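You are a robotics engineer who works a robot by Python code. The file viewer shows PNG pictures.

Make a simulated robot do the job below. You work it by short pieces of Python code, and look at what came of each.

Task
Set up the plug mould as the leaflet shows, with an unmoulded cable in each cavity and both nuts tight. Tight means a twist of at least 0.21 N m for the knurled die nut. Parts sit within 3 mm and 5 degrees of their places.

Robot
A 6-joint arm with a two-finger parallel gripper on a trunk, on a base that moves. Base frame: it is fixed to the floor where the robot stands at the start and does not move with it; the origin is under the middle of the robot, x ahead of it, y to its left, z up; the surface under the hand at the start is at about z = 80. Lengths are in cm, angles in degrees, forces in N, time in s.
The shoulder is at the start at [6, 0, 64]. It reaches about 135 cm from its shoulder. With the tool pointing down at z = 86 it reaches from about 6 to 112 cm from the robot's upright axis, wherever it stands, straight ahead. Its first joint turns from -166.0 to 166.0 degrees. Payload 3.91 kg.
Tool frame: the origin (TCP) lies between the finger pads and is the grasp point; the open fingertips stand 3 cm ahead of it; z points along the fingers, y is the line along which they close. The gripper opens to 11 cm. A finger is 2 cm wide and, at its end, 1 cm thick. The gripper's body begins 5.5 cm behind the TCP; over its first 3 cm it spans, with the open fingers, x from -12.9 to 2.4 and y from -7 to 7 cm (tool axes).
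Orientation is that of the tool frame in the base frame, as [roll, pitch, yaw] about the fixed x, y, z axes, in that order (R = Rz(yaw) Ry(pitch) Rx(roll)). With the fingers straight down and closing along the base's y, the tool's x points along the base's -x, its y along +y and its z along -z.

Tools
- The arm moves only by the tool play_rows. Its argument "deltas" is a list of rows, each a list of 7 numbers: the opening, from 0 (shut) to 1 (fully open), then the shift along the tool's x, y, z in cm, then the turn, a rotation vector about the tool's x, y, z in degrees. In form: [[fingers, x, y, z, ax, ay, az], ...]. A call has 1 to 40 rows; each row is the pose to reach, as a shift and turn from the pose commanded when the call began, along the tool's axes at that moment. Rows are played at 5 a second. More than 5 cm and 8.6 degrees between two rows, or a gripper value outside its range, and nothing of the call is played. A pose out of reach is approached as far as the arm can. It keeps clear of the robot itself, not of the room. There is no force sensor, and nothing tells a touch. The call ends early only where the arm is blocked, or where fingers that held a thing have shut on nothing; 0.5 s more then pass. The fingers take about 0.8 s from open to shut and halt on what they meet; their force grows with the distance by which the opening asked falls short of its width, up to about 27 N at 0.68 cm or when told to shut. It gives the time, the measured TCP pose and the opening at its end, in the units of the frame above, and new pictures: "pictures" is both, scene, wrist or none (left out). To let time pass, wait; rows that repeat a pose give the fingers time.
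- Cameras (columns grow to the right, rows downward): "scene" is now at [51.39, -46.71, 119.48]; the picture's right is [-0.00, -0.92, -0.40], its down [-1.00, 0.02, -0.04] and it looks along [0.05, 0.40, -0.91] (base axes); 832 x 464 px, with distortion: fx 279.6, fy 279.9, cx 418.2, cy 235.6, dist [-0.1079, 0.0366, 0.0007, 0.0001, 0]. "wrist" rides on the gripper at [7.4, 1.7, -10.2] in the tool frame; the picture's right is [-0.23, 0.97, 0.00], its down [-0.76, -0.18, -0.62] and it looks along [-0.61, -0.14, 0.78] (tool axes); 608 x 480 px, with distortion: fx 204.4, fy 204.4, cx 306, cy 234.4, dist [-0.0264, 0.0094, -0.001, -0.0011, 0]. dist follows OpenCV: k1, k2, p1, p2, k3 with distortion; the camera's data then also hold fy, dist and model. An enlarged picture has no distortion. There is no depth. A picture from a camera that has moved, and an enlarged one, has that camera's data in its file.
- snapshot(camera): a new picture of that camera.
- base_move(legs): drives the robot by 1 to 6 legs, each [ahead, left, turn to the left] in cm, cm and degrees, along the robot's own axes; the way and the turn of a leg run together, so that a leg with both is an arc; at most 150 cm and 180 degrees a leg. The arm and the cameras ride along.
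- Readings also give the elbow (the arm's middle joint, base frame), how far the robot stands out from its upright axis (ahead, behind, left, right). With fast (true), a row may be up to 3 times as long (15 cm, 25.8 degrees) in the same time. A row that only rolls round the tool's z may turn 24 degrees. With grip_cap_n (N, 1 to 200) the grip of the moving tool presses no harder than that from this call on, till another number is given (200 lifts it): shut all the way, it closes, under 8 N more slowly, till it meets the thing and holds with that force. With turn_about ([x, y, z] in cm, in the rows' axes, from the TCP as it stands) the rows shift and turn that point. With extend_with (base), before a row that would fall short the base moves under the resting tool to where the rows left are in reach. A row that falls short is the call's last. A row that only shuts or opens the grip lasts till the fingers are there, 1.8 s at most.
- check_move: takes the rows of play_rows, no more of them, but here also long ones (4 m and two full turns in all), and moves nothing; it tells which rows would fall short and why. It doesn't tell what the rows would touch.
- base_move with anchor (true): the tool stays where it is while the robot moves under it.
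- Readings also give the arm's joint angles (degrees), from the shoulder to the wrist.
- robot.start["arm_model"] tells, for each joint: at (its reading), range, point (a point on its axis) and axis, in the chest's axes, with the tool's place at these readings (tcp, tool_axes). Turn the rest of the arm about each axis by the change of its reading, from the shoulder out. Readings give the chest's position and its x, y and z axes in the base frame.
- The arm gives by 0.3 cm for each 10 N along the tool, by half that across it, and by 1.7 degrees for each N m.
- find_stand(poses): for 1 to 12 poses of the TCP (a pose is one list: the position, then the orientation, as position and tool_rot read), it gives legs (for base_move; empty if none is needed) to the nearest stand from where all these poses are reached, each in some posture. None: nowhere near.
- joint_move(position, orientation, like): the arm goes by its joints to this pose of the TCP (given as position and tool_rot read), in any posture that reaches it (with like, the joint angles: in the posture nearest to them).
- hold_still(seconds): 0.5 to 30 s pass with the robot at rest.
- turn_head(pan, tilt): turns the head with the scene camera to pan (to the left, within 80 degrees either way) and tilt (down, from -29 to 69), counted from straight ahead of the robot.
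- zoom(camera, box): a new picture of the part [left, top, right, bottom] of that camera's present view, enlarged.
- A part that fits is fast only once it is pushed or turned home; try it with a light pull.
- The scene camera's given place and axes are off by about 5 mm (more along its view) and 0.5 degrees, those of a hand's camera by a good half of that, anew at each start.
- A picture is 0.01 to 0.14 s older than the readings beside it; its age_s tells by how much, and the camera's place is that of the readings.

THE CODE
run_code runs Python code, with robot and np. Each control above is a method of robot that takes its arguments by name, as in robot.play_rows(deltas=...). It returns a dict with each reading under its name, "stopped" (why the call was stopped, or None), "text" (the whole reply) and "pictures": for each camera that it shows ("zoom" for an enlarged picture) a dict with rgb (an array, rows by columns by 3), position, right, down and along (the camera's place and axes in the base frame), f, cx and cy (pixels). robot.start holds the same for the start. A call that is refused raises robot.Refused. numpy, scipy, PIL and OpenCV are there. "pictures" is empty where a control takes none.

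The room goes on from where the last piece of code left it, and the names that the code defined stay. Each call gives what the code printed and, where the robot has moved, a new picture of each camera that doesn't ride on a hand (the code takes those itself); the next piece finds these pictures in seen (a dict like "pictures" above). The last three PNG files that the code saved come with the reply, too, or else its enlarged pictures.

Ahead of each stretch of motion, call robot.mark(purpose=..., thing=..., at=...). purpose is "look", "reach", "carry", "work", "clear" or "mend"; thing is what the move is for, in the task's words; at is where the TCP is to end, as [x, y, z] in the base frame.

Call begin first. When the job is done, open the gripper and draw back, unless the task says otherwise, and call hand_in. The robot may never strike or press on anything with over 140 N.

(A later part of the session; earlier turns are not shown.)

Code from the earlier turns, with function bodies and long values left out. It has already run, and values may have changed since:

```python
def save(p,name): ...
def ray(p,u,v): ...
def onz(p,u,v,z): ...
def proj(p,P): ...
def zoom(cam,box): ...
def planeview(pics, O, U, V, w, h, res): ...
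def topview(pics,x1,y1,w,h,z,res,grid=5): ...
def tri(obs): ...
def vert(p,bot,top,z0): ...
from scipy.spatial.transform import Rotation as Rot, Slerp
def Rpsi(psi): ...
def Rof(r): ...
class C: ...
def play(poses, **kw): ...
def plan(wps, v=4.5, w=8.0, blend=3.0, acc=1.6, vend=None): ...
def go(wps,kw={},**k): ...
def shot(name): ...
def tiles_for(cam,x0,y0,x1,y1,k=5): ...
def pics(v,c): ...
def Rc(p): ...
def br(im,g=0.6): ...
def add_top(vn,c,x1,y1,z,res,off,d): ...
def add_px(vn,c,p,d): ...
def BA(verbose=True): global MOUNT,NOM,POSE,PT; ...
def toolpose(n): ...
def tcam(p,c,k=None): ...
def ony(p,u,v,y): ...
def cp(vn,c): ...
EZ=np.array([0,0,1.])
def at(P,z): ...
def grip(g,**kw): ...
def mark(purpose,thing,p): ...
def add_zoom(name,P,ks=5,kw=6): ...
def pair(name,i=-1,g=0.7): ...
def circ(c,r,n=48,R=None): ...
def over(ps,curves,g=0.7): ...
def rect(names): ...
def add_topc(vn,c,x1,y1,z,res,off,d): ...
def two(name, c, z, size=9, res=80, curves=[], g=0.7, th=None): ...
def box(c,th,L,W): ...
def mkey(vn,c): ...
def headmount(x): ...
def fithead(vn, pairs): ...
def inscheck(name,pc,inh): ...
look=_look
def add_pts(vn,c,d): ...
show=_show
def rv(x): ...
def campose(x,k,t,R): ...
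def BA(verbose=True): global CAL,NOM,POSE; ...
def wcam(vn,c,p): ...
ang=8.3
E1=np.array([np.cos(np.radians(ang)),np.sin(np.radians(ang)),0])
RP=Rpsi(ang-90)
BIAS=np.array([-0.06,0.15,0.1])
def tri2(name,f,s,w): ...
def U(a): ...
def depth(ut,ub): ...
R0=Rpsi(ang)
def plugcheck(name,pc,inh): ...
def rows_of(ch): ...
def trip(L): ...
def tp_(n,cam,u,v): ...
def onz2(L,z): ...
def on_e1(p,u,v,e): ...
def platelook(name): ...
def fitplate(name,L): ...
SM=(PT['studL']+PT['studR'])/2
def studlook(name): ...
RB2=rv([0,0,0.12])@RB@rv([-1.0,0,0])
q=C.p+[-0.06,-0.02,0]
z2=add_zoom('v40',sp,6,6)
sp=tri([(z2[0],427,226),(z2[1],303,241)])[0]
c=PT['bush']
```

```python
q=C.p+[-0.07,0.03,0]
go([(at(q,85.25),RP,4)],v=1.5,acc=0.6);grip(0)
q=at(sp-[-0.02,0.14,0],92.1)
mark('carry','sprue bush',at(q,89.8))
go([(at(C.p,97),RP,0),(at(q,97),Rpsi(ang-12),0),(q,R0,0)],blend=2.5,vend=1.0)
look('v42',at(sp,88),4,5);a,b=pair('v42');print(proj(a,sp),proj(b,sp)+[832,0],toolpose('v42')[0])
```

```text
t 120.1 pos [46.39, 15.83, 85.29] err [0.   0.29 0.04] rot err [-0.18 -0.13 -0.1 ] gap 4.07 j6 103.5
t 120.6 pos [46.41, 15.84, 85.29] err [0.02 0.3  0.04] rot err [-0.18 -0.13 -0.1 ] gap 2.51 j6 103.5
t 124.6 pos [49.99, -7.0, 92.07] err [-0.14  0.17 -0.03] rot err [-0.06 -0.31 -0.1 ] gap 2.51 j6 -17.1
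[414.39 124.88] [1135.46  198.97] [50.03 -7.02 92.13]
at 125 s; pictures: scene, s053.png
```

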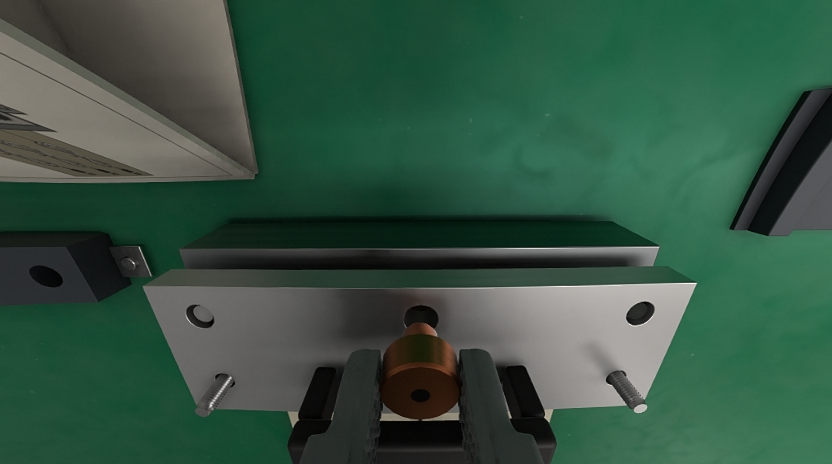

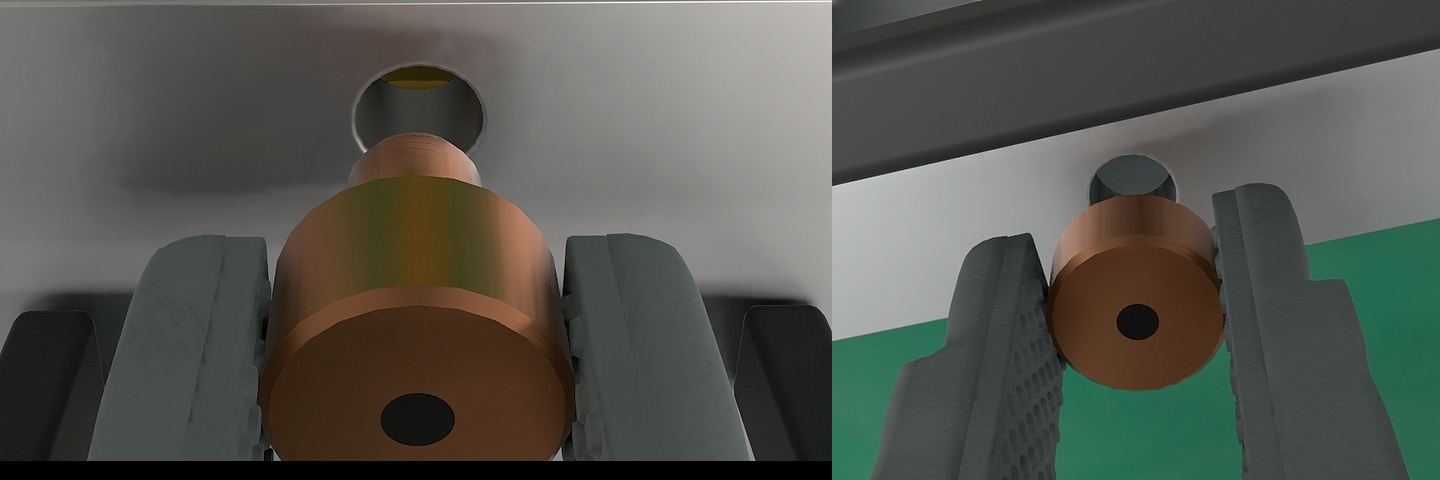

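```python
h=tri([(a,419,119),(b,301,195)]);tp=tri([(a,417.5,419),(b,305.5,321.5)]);print(h,tp)
d=at(h[0]-tp[0],0);print(d);assert np.linalg.norm(d)<0.45
q=C.p+d;zq=C.p[2]-(tp[0][2]-(h[0][2]+1.4))-0.25
mark('work','sprue bush',at(q,zq))
go([(at(q,91.75),R0,0),(at(q,zq),R0,0)],v=0.7,acc=0.25)
look('v43',at(sp,87.5),4,5);a,b=pair('v43')
```

```text
(array([50.1 , -7.07, 86.39]), array([0.01, 0.01])) (array([50.19, -7.  , 90.23]), array([0., 0.]))
[-0.09 -0.07  0.  ]
t 126.3 pos [50.07, -7.0, 89.83] err [0.02 0.24 0.42] rot err [ 0.04 -0.3  -0.1 ] gap 2.51 j6 -17.4
at 126 s; pictures: scene, s054.png
```

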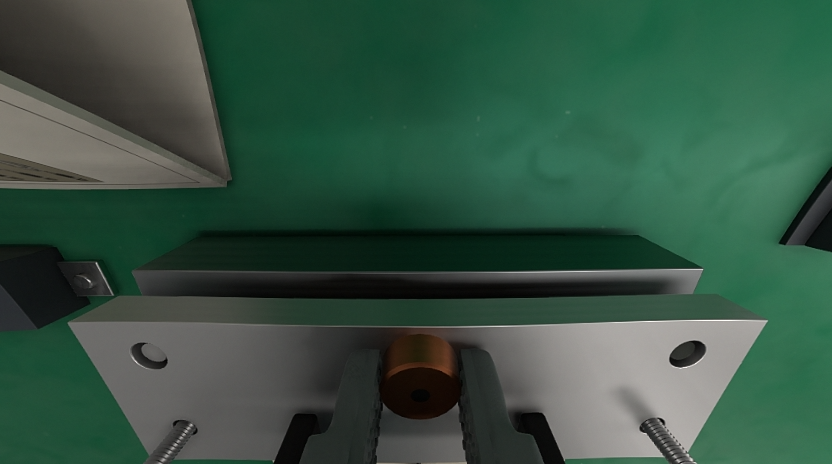

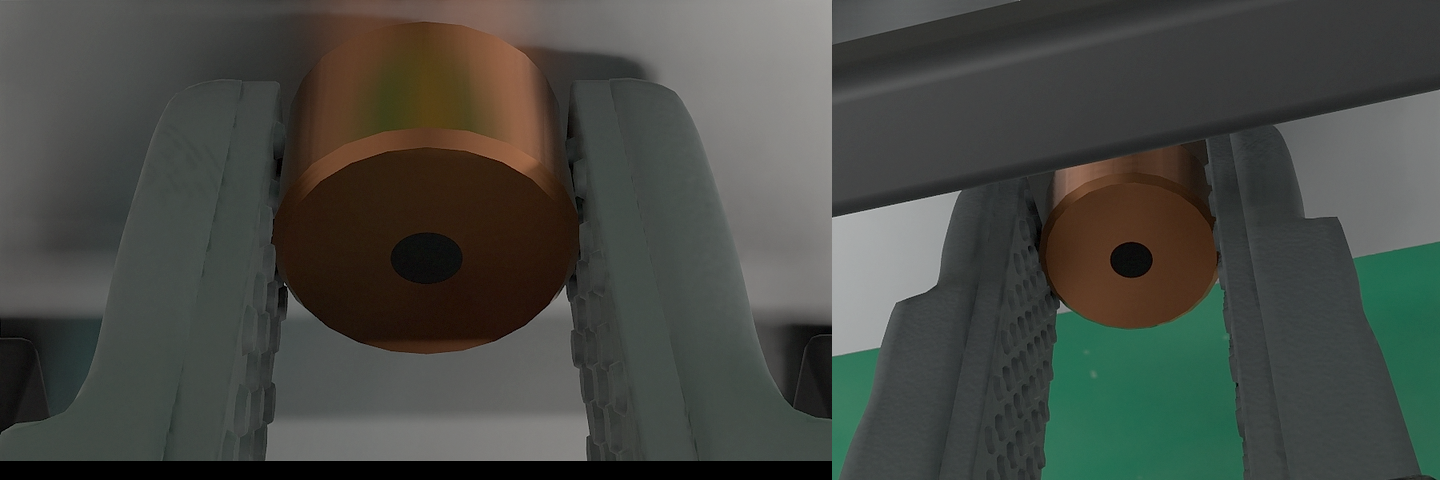

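```python
print('bush top',tri([(a,426,258),(b,299.5,259.5)]))
t,R=toolpose('v43')
def onx(p,u,v,x):
    d=R.T@ray(p,u,v);c=R.T@(p['position']-t);return c+d*(x-c[0])/d[0]
print(onx(b,505,217,1),onx(b,470,218,1),onx(b,570,478,1),onx(b,64,302,1),onx(b,20,478,1))
ims=[topview(cp(n,cam),x+3.5,y+3.5,7,7,82.0,70,grid=1) for n,cam,x,y in [('v0','scene',38.5,-53),('v0','wrist',38.5,-53),('v18','scene',38.5,-53),('v0','scene',34,34),('v2','scene',34,34),('v29','wrist',34,34)]]
show(br(np.vstack([np.hstack(ims[i:i+3]) for i in (0,3)]),.5))
```

```text
bush top (array([50.18, -7.09, 87.9 ]), array([0., 0.]))
[1.   2.7  0.06] [1.   2.31 0.19] [ 1.    2.55 -4.18] [ 1.   -2.69  0.09] [ 1.   -2.56 -3.01]
at 126 s; pictures: s055.png
```

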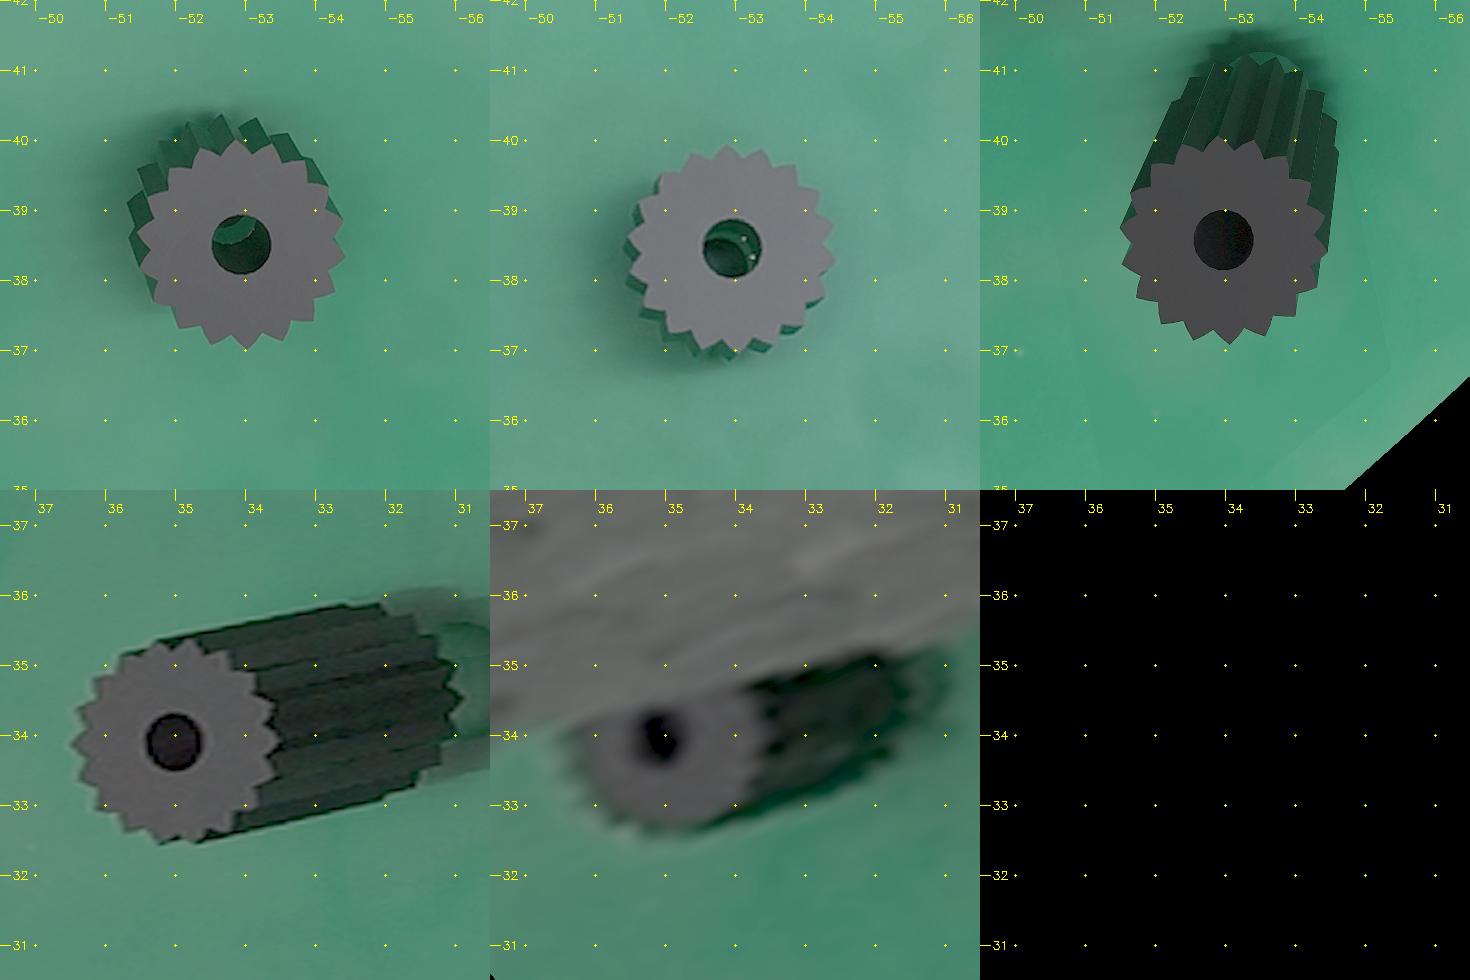

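```python
c=np.array([38.5,-52.96,81.93]);RA=Rpsi(83)
mark('clear','sprue bush',at(C.p,96));grip(4.4)
mark('reach','right nut',at(c,83.4))
go([(at(C.p,96.5),R0,4.4),(at(c-[-0.06,0.05,0],94),RA,4.4),(at(c-[-0.06,0.05,0],86),RA,4.4)],blend=2.5)
look('v44',c,4,5);f=two('v44',c,81.93,size=6,res=100,curves=[circ(c,1.5),circ(c,.42)],th=83,g=.5);print(toolpose('v44')[0],c)
```

```text
t 126.9 pos [50.07, -7.15, 89.69] err [0.02 0.09 0.28] rot err [ 0.04 -0.3  -0.2 ] gap 4.39 j6 -17.4
t 130.8 pos [38.68, -52.9, 86.16] err [0.12 0.11 0.16] rot err [-0.11 -0.09  0.1 ] gap 4.39 j6 -141.5
[ 38.7  -52.95  86.14] [ 38.5  -52.96  81.93]
at 131 s; pictures: scene, s056.png
```

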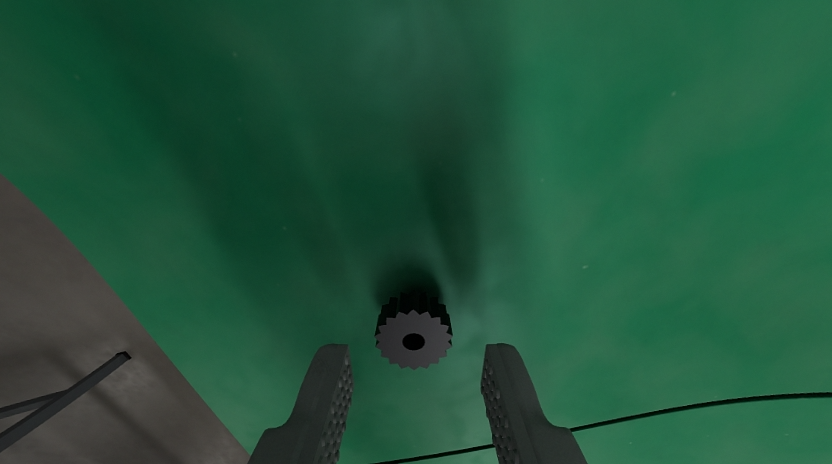

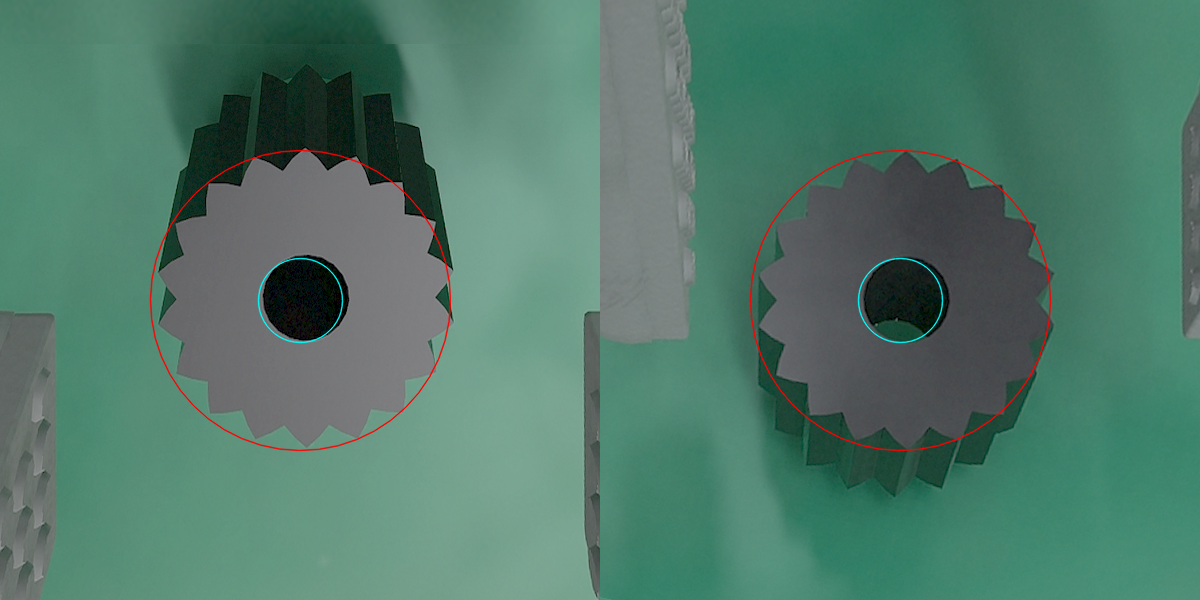

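```python
q=C.p+[-0.13,-0.04,0]
go([(at(q,83.3),RA,4.2)],v=1.5,acc=0.6);grip(0)
ST=PT['studR'];q=at(ST-[-0.05,0.16,0],92.1);PSI=140
mark('carry','right nut',at(q,91.5))
go([(at(C.p,95.5),Rpsi(90),0),(at(q,95.5),Rpsi(PSI),0),(q,Rpsi(PSI),0)],blend=2.5,vend=1.0)
def nutlook(name,ST,zoff=1.5):
    look(name,C.p-2.5*EZ,4,5);t,R=toolpose(name);z=t[2]-zoff
    f=two(name,ST,z,size=5,res=120,curves=[circ(ST,1.48),circ(ST,.42)],th=0,g=.5);print('tcp',t,'plane',z);return f
f=nutlook('v45',ST);a,b=pair('v45',g=.5);print(proj(a,ST),proj(a,at(ST,86.53)))
```

```text
t 132.7 pos [38.47, -53.06, 83.46] err [ 0.04 -0.01  0.16] rot err [-0.11 -0.09  0.1 ] gap 4.39 j6 -141.7
t 133.3 pos [38.44, -52.95, 83.43] err [0.01 0.1  0.13] rot err [-0.  -0.   0.1] gap 2.75 j6 -141.7
t 137.5 pos [47.62, -17.5, 92.18] err [-0.02  0.18  0.08] rot err [-0.35 -0.1   0.1 ] gap 2.75 j6 -162.6
tcp [ 47.67 -17.45  92.25] plane 90.75387658070117
[427.05  93.63] [427.22 -12.17]
at 138 s; pictures: scene, s057.png, s058.png
```

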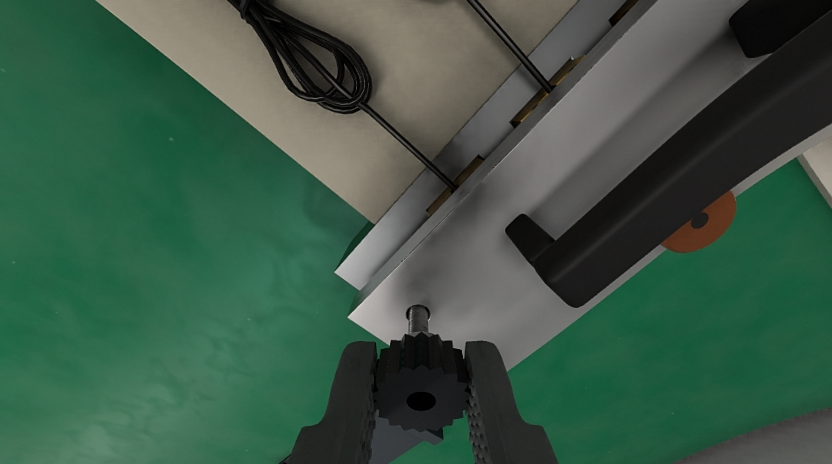

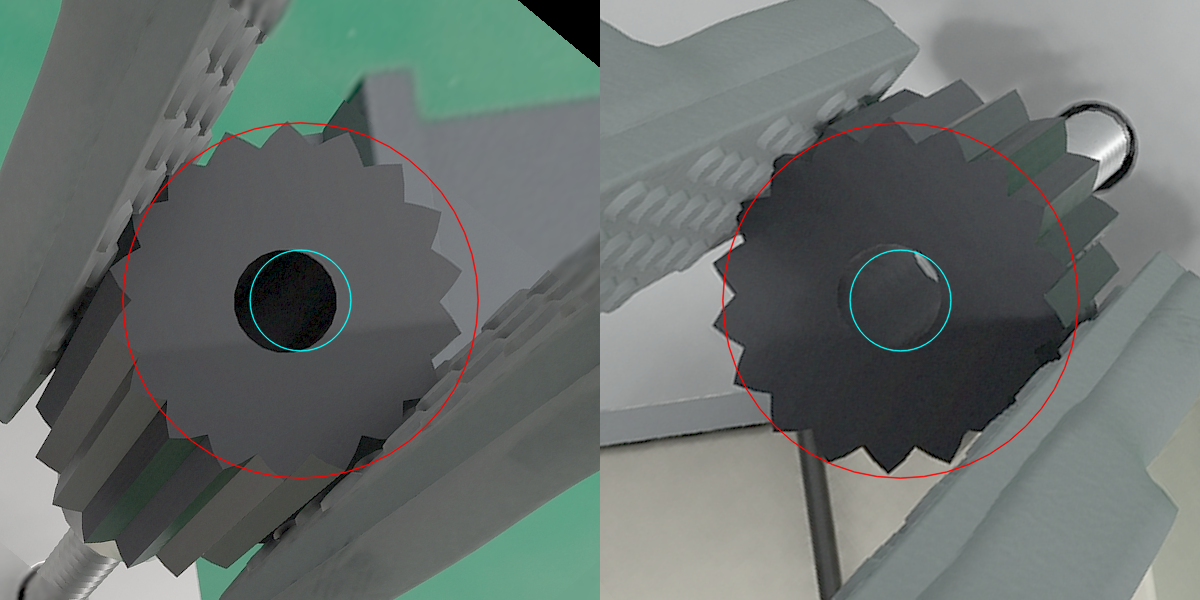

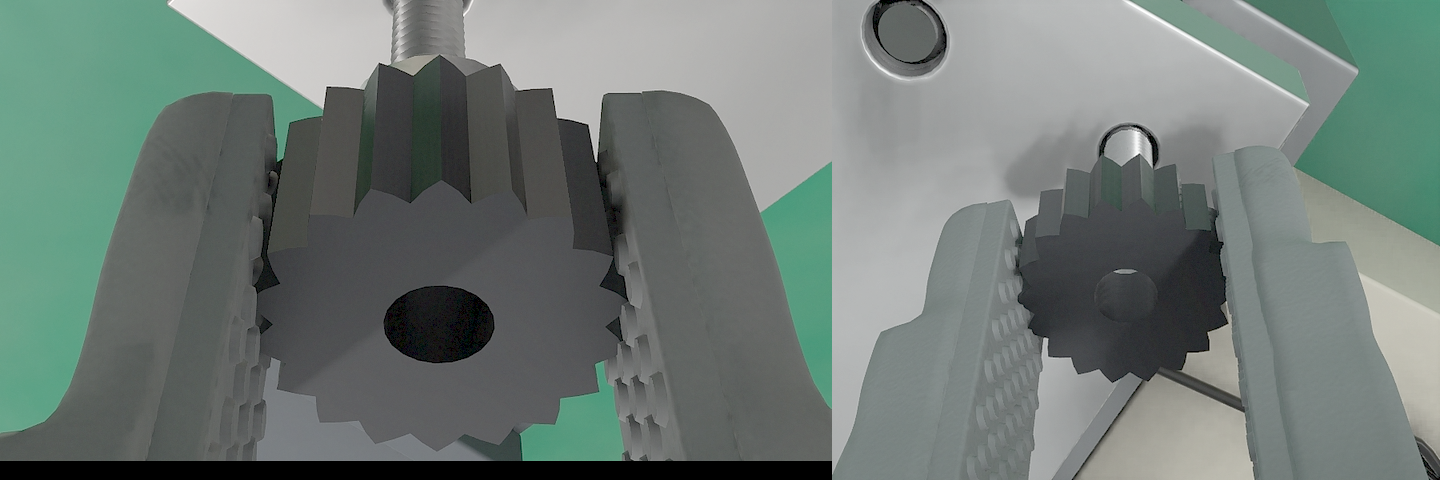

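```python
n=tri2('v45',f,(285.5,301),(889,296));hs=onz(b,296.5,153,86.53);print(n,hs,ST)
d=at((hs+ST)/2-n,0);q=C.p+d;print(d)
mark('work','right nut',at(q,91.0))
go([(at(q,91.85),Rpsi(PSI),0),(at(q,90.95),Rpsi(PSI),0)],v=0.5,acc=0.2)
f=nutlook('v46',ST);a,b=pair('v46',g=.5)
```

```text
[ 47.61 -17.42  90.73] [ 47.67 -17.58  86.53] [ 47.59 -17.52  88.22]
[ 0.02 -0.13  0.  ]
t 138.9 pos [47.55, -17.54, 91.17] err [-0.11  0.28  0.22] rot err [-0.27 -0.17  0.1 ] gap 2.75 j6 -163.0
tcp [ 47.63 -17.57  91.1 ] plane 89.5981506842445
at 139 s; pictures: scene, s059.png, s060.png
```

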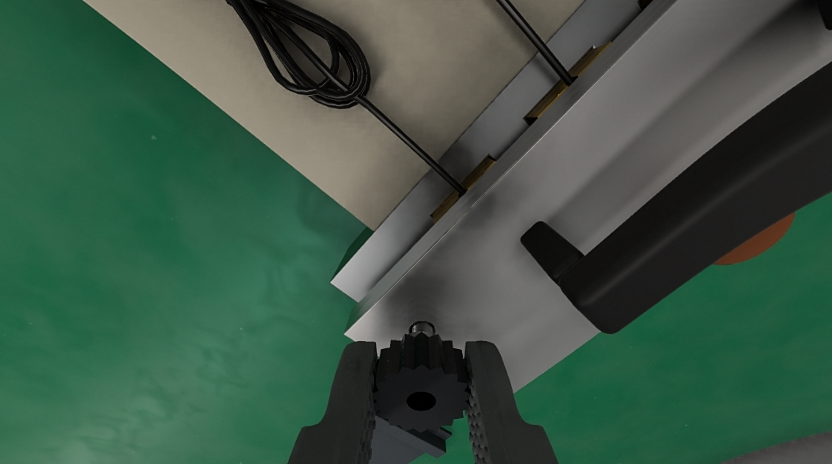

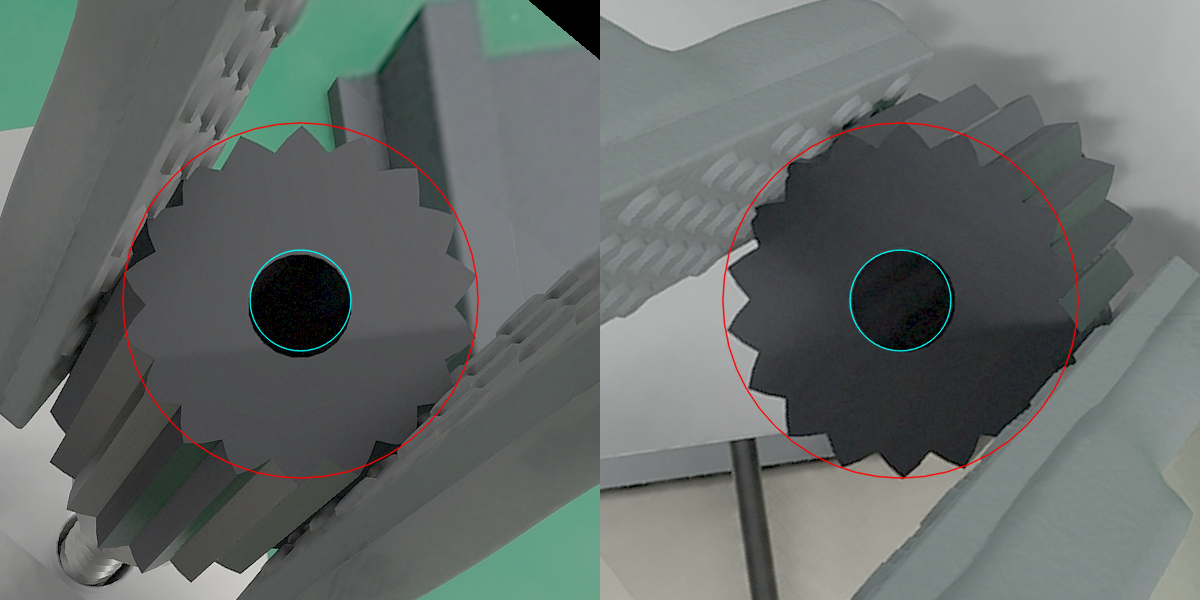

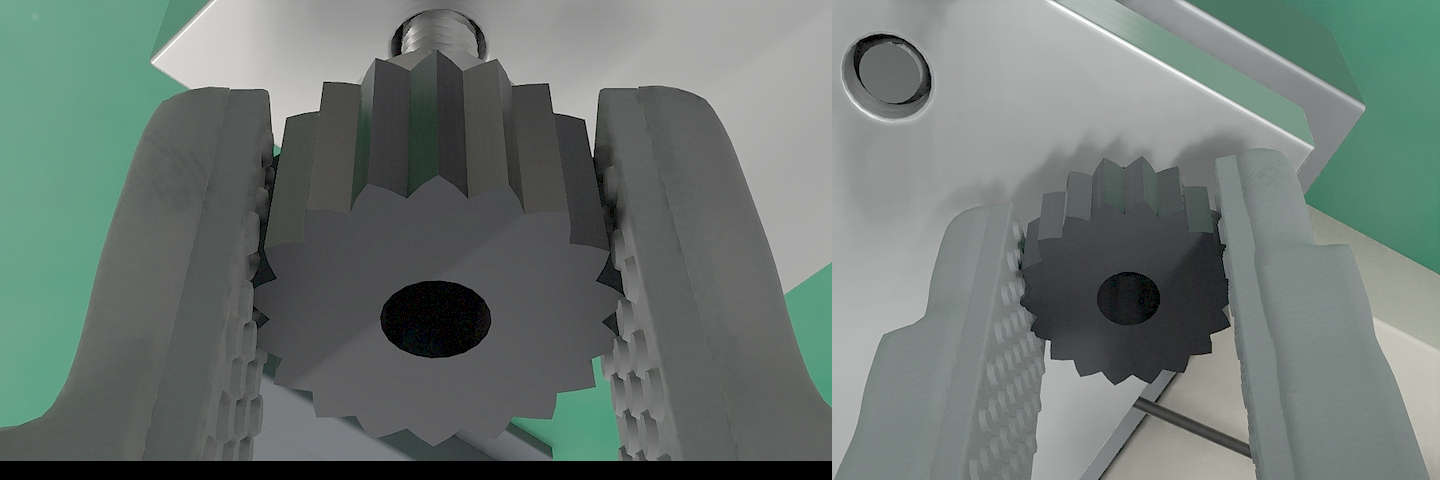

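```python
play([(at(C.p,90.75),Rpsi(PSI),0),(at(C.p,90.55),Rpsi(PSI),0)])
shot('v47');print(toolpose('v47')[0]-C.p)
```

```text
t 139.7 pos [47.58, -17.56, 90.61] err [-0.08  0.26  0.06] rot err [-0.27 -0.17  0.1 ] gap 2.78 j6 -163.0
[-0.03  0.24  0.11]
at 140 s; pictures: scene
```

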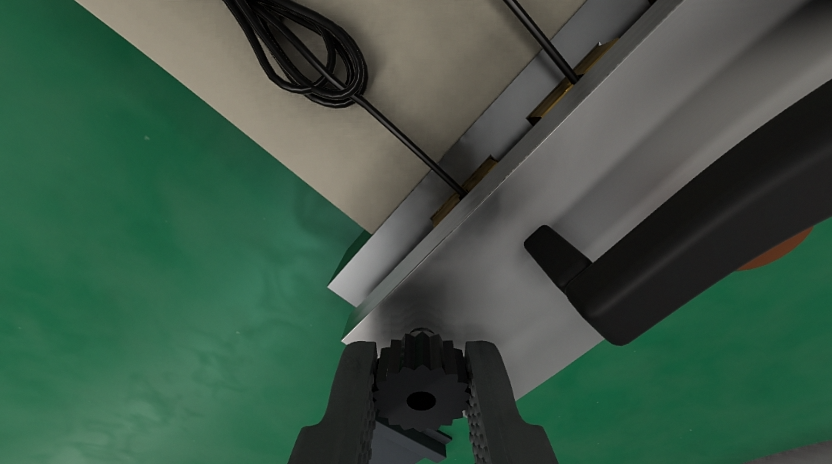

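```python
play([(at(C.p,90.3),Rpsi(PSI),0),(at(C.p,90.0),Rpsi(PSI),0)])
f=nutlook('v48',ST);print(toolpose('v48')[0]-C.p)
```

```text
t 140.7 pos [47.67, -17.58, 90.65] err [0.01 0.24 0.65] rot err [-0.21 -0.09 -0.  ] gap 2.77 j6 -162.9
tcp [ 47.72 -17.54  90.66] plane 89.16164225894961
[0.06 0.27 0.66]
at 141 s; pictures: scene, s061.png
```

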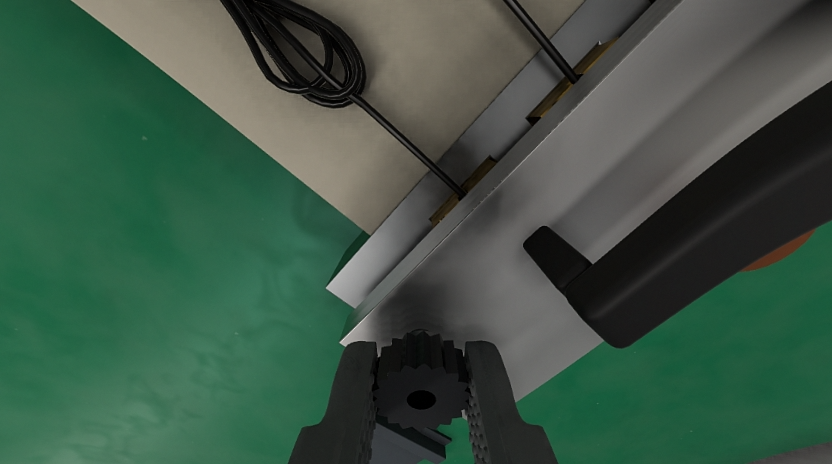

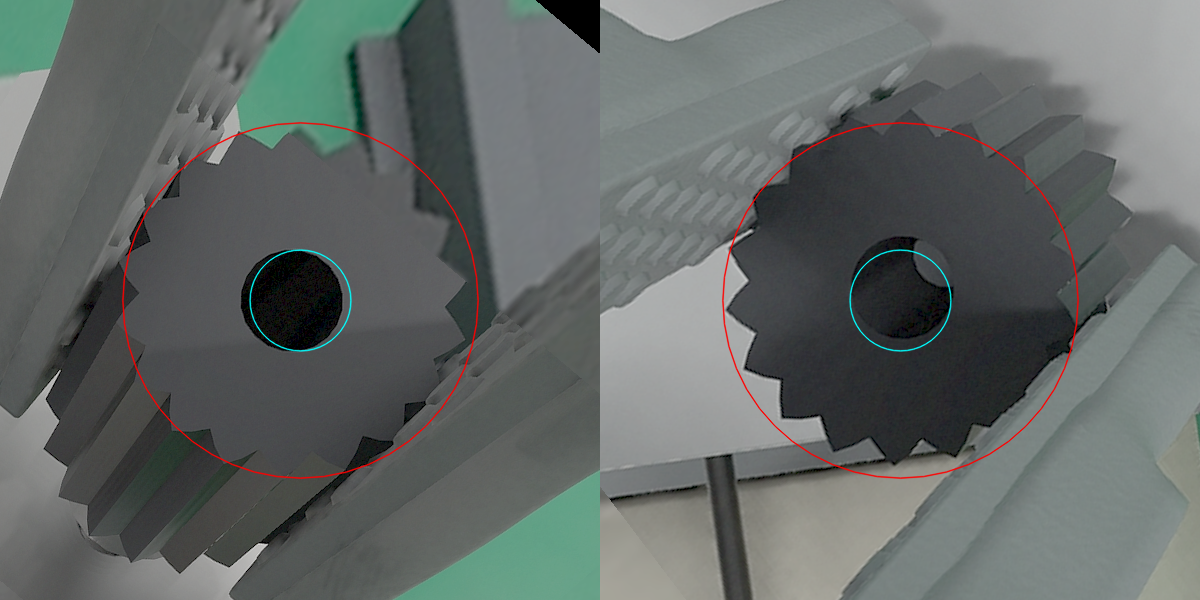

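```python
n0=tri2('v48',f,(291.5,301),(901.5,287));print('nut top',n0)
def spin(dpsi,g,p=None,**kw):
    global PSI
    s=np.sign(dpsi);A=abs(dpsi);first=8.0;n=int(np.ceil((A-first-10)/23.5));steps=[first]+[(A-first-10)/n]*n+[10]
    p=C.p if p is None else np.array(p);poses=[(p,Rpsi(PSI+s*a),g) for a in np.cumsum(steps)]
    r=play(poses,**kw);PSI+=dpsi;return r
mark('work','right nut',at(C.p,90.0))
r=spin(-325,0,at(C.p,90.2),grip_cap_n=15)
f=nutlook('v49',ST);print(toolpose('v49')[0]-C.p)
```

```text
nut top [ 47.66 -17.51  89.09]
t 144.4 pos [47.66, -17.47, 90.47] err [0.   0.35 0.27] rot err [-0.22 -0.18  0.2 ] gap 2.79 j6 161.9
tcp [ 47.7  -17.5   90.53] plane 89.02764862076548
[0.04 0.31 0.33]
at 144 s; pictures: scene, s062.png
```

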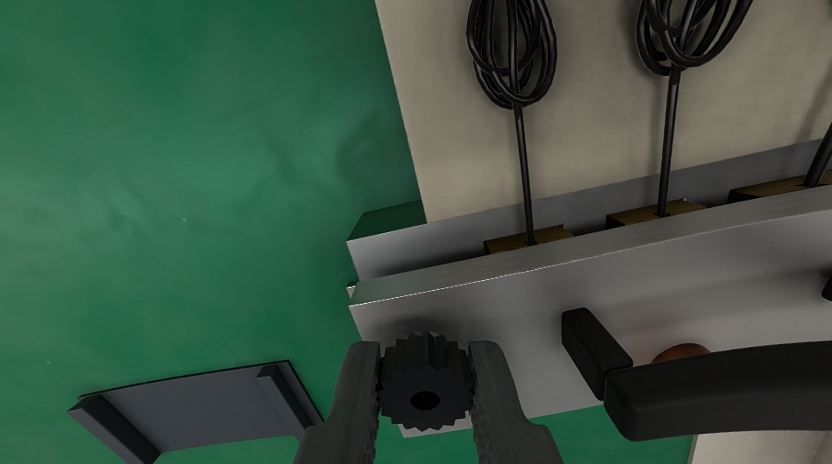

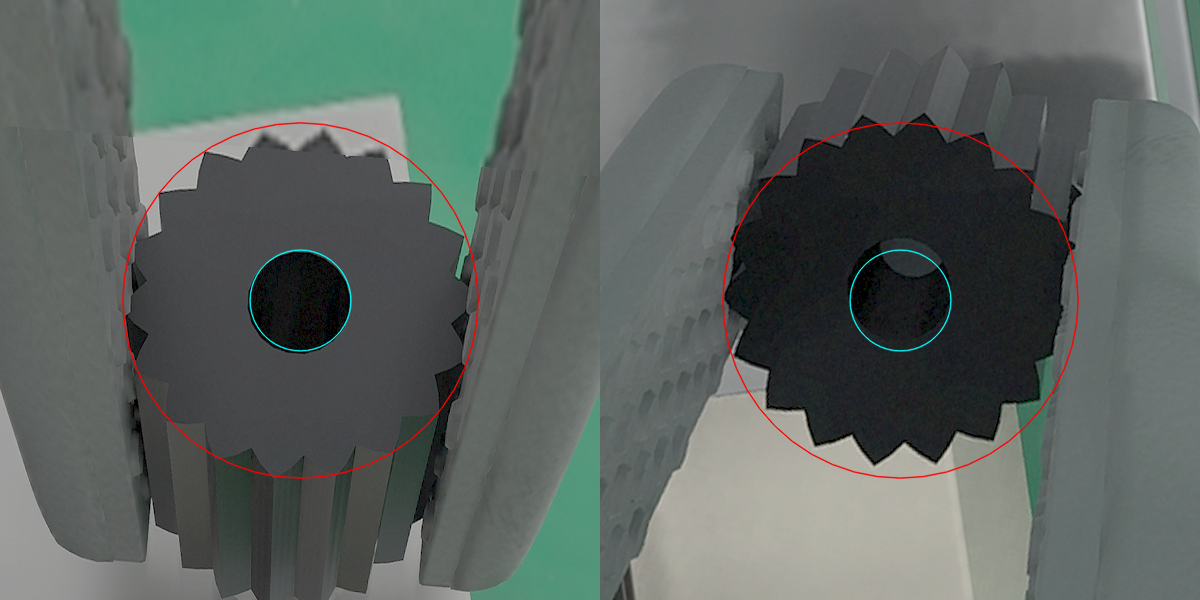

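```python
print('nut top',tri2('v49',f,(299,302),(898.5,289)))
def stroke(z,ang_=320,cap=15,xy=None):
    grip(4.2)
    spin(ang_,4.2,at(C.p if xy is None else xy,z))
    grip(0,grip_cap_n=cap)
    return spin(-ang_,0)
def nutlook(name,ST,z):
    look(name,at(ST,z),3.6,5);t,R=toolpose(name)
    f=two(name,ST,z,size=4,res=120,curves=[circ(ST,1.48),circ(ST,.42)],th=0,g=.5);print('tcp',t,'plane',z,'rot',Rot.from_matrix(R@C.R.T).as_rotvec(degrees=True));return f
stroke(90.2,xy=[47.66,-17.68]);f=nutlook('v50',ST,88.85)
stroke(90.1);f=nutlook('v51',ST,88.73)
```

```text
nut top [ 47.64 -17.51  88.97]
t 145.1 pos [47.56, -17.67, 90.17] err [-0.1   0.15 -0.03] rot err [-0.21 -0.08  0.1 ] gap 4.18 j6 161.8
t 148.6 pos [47.69, -17.56, 90.29] err [0.03 0.12 0.09] rot err [ 0.07 -0.07  0.  ] gap 4.18 j6 -158.1
t 149.6 pos [47.7, -17.54, 90.28] err [0.04 0.14 0.08] rot err [ 0.28 -0.   -0.2 ] gap 2.87 j6 -158.1
t 153.2 pos [47.68, -17.44, 90.09] err [ 0.02  0.24 -0.11] rot err [-0.19  0.12  0.1 ] gap 2.87 j6 162.2
tcp [ 47.65 -17.47  90.16] plane 88.85 rot [-0.19  0.03  0.07]
t 153.8 pos [47.53, -17.58, 90.24] err [-0.13  0.1   0.04] rot err [-0.19  0.12  0.  ] gap 4.14 j6 162.2
t 157.4 pos [47.68, -17.45, 90.13] err [0.02 0.23 0.03] rot err [0.07 0.07 0.3 ] gap 4.14 j6 -158.1
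t 158.7 pos [47.7, -17.4, 90.12] err [0.04 0.28 0.02] rot err [ 0.  -0.   0.2] gap 2.84 j6 -158.0
t 162.2 pos [47.62, -17.49, 90.11] err [-0.04  0.19  0.01] rot err [-0.17  0.32 -0.2 ] gap 2.83 j6 162.5
tcp [ 47.57 -17.5   90.07] plane 88.73 rot [-0.18  0.3  -0.2 ]
at 162 s; pictures: scene, s063.png, s064.png
```

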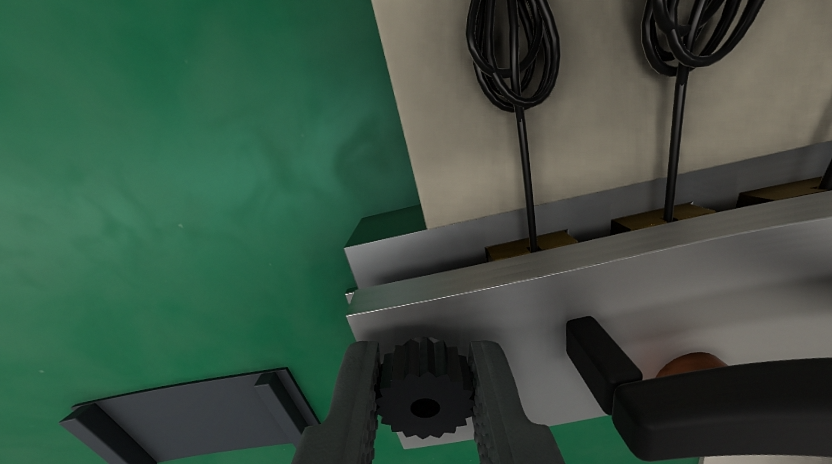

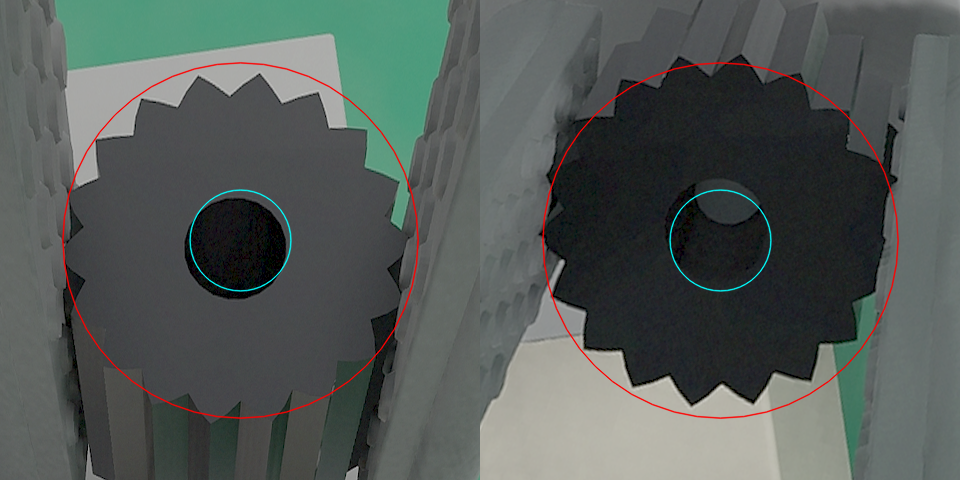

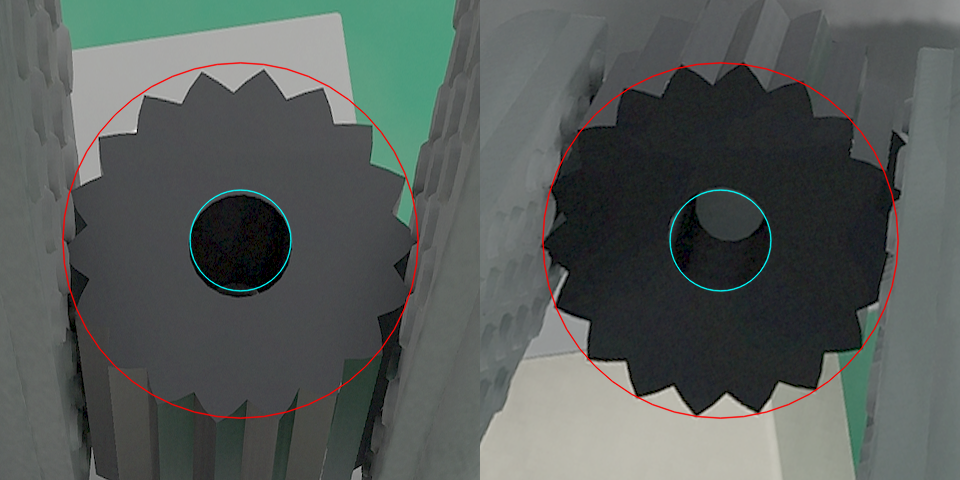

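```python
stroke(90.0);f=nutlook('v52',ST,88.57)
```

```text
t 162.8 pos [47.63, -17.54, 90.34] err [-0.03  0.14  0.24] rot err [-0.22 -0.18 -0.3 ] gap 4.26 j6 162.5
t 166.4 pos [47.79, -17.49, 90.16] err [0.13 0.19 0.16] rot err [-0.07  0.21  0.1 ] gap 4.26 j6 -157.9
t 167.5 pos [47.76, -17.53, 90.15] err [0.1  0.15 0.15] rot err [-0.07  0.07  0.2 ] gap 2.81 j6 -158.0
t 171.1 pos [47.71, -17.63, 89.89] err [ 0.05  0.05 -0.11] rot err [-0.12 -0.19 -0.  ] gap 2.8 j6 162.1
tcp [ 47.72 -17.55  89.97] plane 88.57 rot [-0.13 -0.2  -0.01]
at 171 s; pictures: scene, s065.png
```

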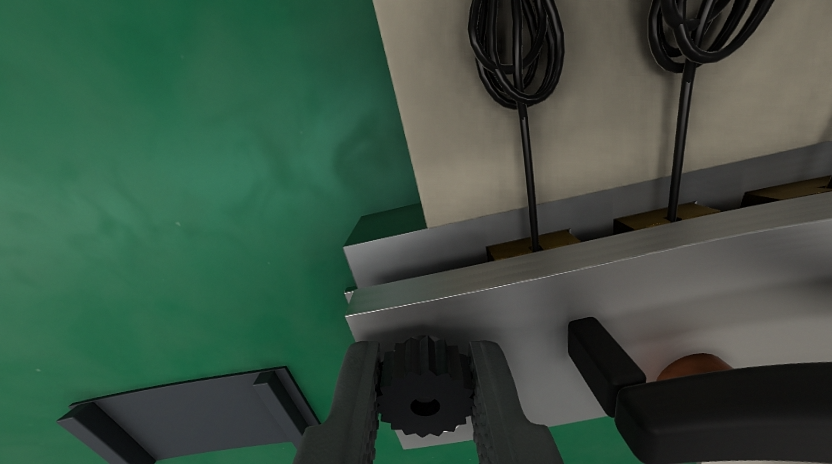

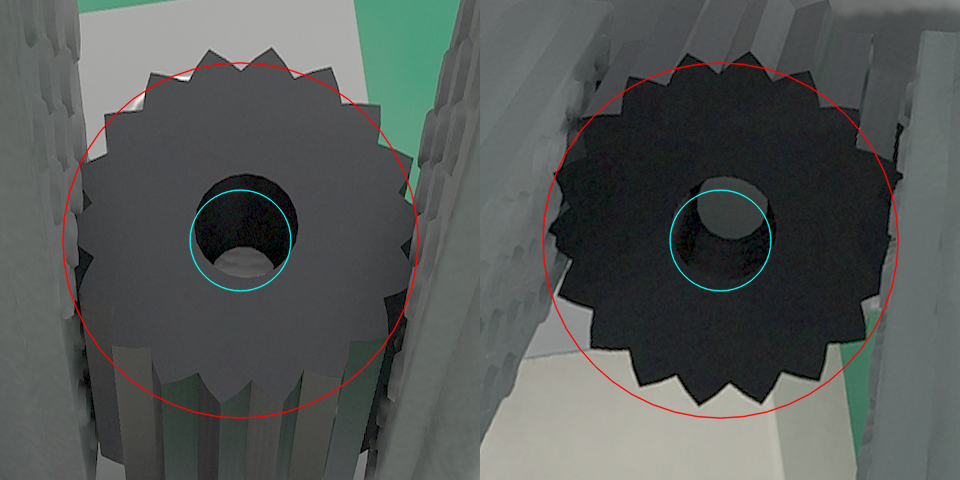

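```python
def handpic():
    z=zoom('wrist',[256,160,357,240]);return br(z['rgb'],.45)
def yawerr(name):
    shot(name);t,R=toolpose(name);return Rot.from_matrix(R@C.R.T).as_rotvec(degrees=True)[2]
grip(4.2);spin(240,4.2,at([47.62,-17.68],90.0));grip(0,grip_cap_n=200)
hp=[handpic()];print(yawerr('v53'))
spin(-90,0);hp.append(handpic());print(yawerr('v54'));show(np.hstack(hp))
```

```text
t 171.7 pos [47.57, -17.58, 90.11] err [-0.09  0.1   0.11] rot err [-0.12 -0.19 -0.  ] gap 4.2 j6 162.1
t 174.7 pos [47.52, -17.58, 90.08] err [-0.1   0.1   0.08] rot err [0.06 0.08 0.  ] gap 4.2 j6 -77.9
t 175.3 pos [47.54, -17.59, 90.08] err [-0.08  0.09  0.08] rot err [-0.08  0.06 -0.1 ] gap 2.77 j6 -77.9
-0.11466790575314292
t 177.1 pos [47.57, -17.65, 89.96] err [-0.05  0.03 -0.04] rot err [0.06 0.08 0.  ] gap 2.77 j6 12.0
-0.0458551283064601
at 177 s; pictures: scene, s066.png
```

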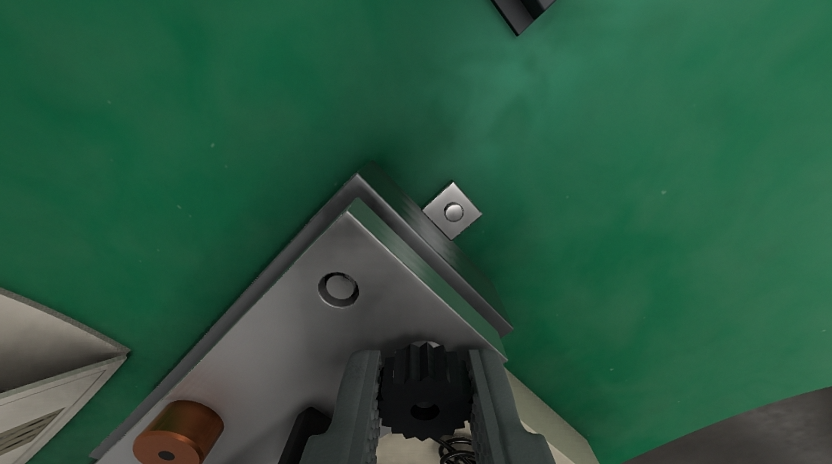

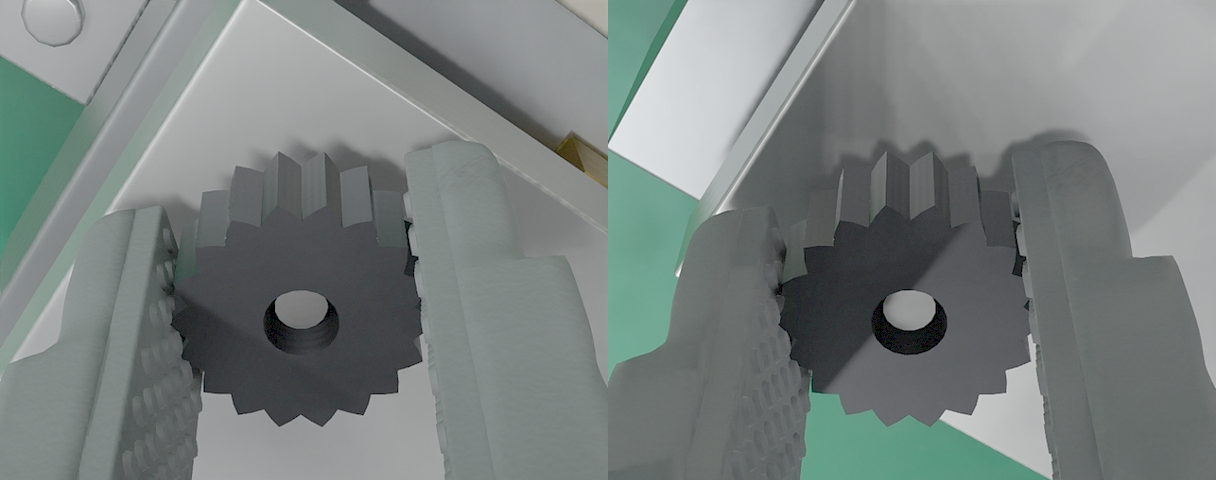

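```python
spin(-70,0);hp.append(handpic());print(yawerr('v55'));show(np.hstack(hp[-2:]))
```

```text
t 178.7 pos [47.62, -17.63, 89.94] err [ 0.    0.05 -0.06] rot err [ 0.07 -0.12 -0.  ] gap 2.77 j6 81.9
-0.0005469360196330642
at 179 s; pictures: scene, s067.png
```

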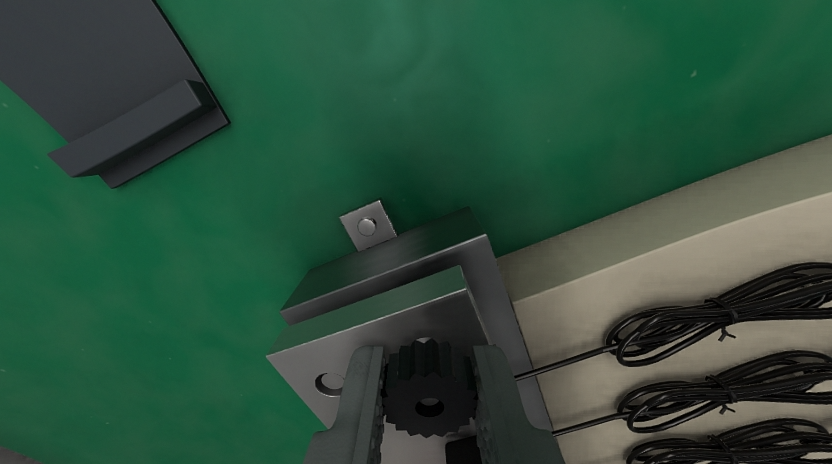

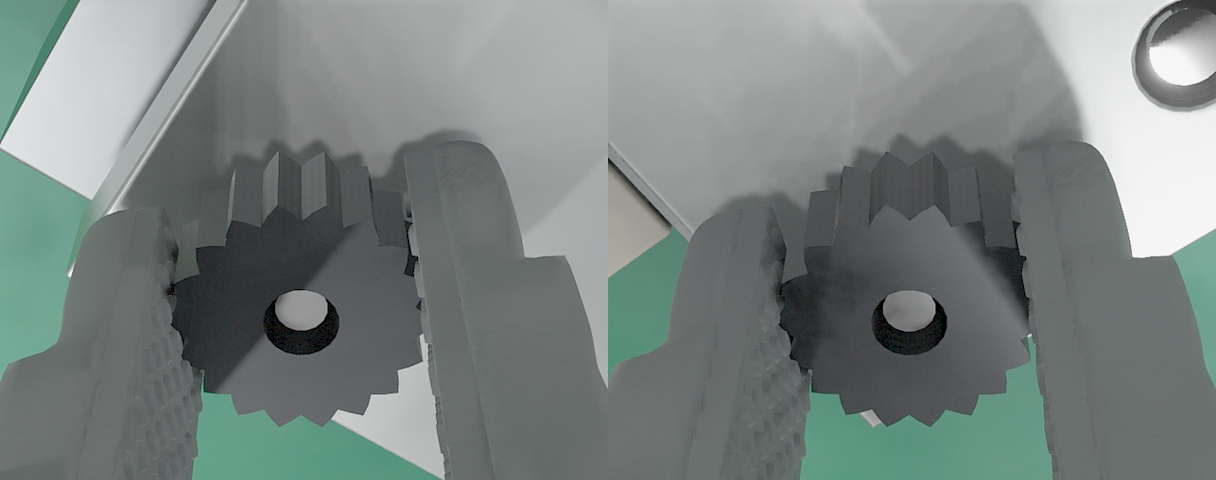

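```python
spin(-80,0);hp.append(handpic());print(yawerr('v56'));show(np.hstack(hp[-2:]))
```

```text
t 180.2 pos [47.62, -17.55, 90.13] err [0.   0.13 0.13] rot err [0.11 0.09 0.5 ] gap 2.78 j6 161.5
0.4937791895447941
at 180 s; pictures: scene, s068.png
```

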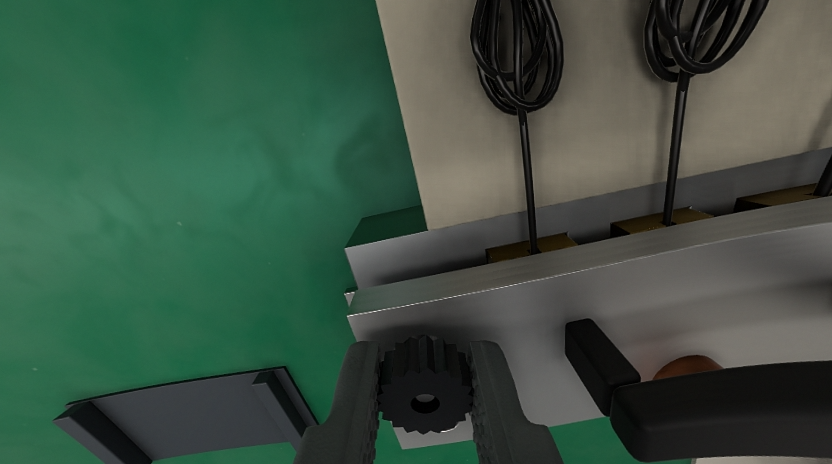

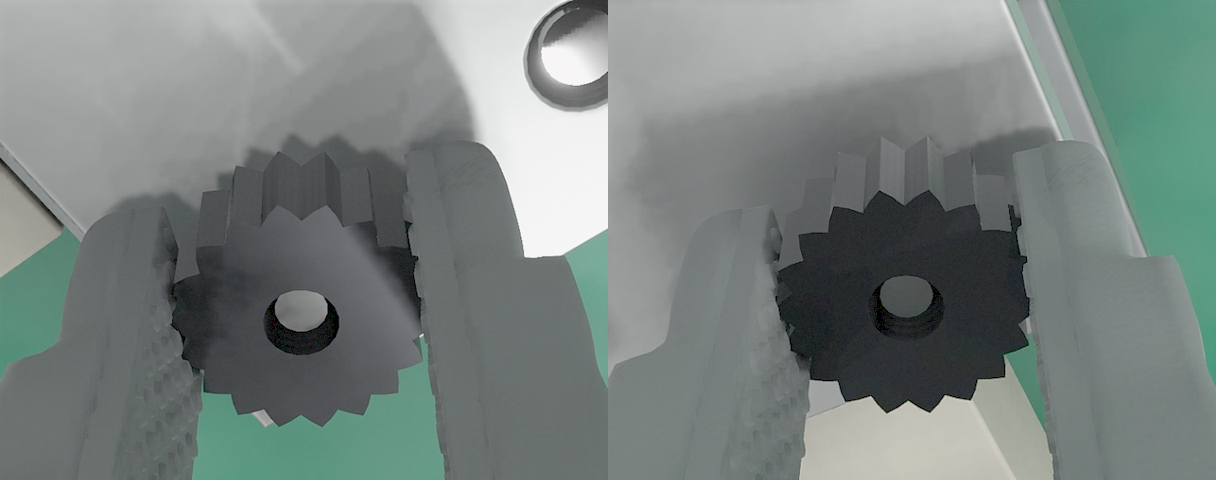

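```python
f=nutlook('v56',ST,88.5)
play([(C.p,Rpsi(PSI-4),0),(C.p,Rpsi(PSI-8),0)]);PSI-=8
hp.append(handpic());f=nutlook('v57',ST,88.5);show(np.hstack(hp[-2:]))
```

```text
tcp [ 47.59 -17.49  90.12] plane 88.5 rot [0.08 0.07 0.49]
t 181.1 pos [47.67, -17.54, 90.13] err [0.05 0.14 0.13] rot err [0.04 0.2  0.7 ] gap 2.84 j6 169.4
tcp [ 47.63 -17.53  90.12] plane 88.5 rot [0.09 0.2  0.69]
at 181 s; pictures: scene, s069.png, s070.png, s071.png
```

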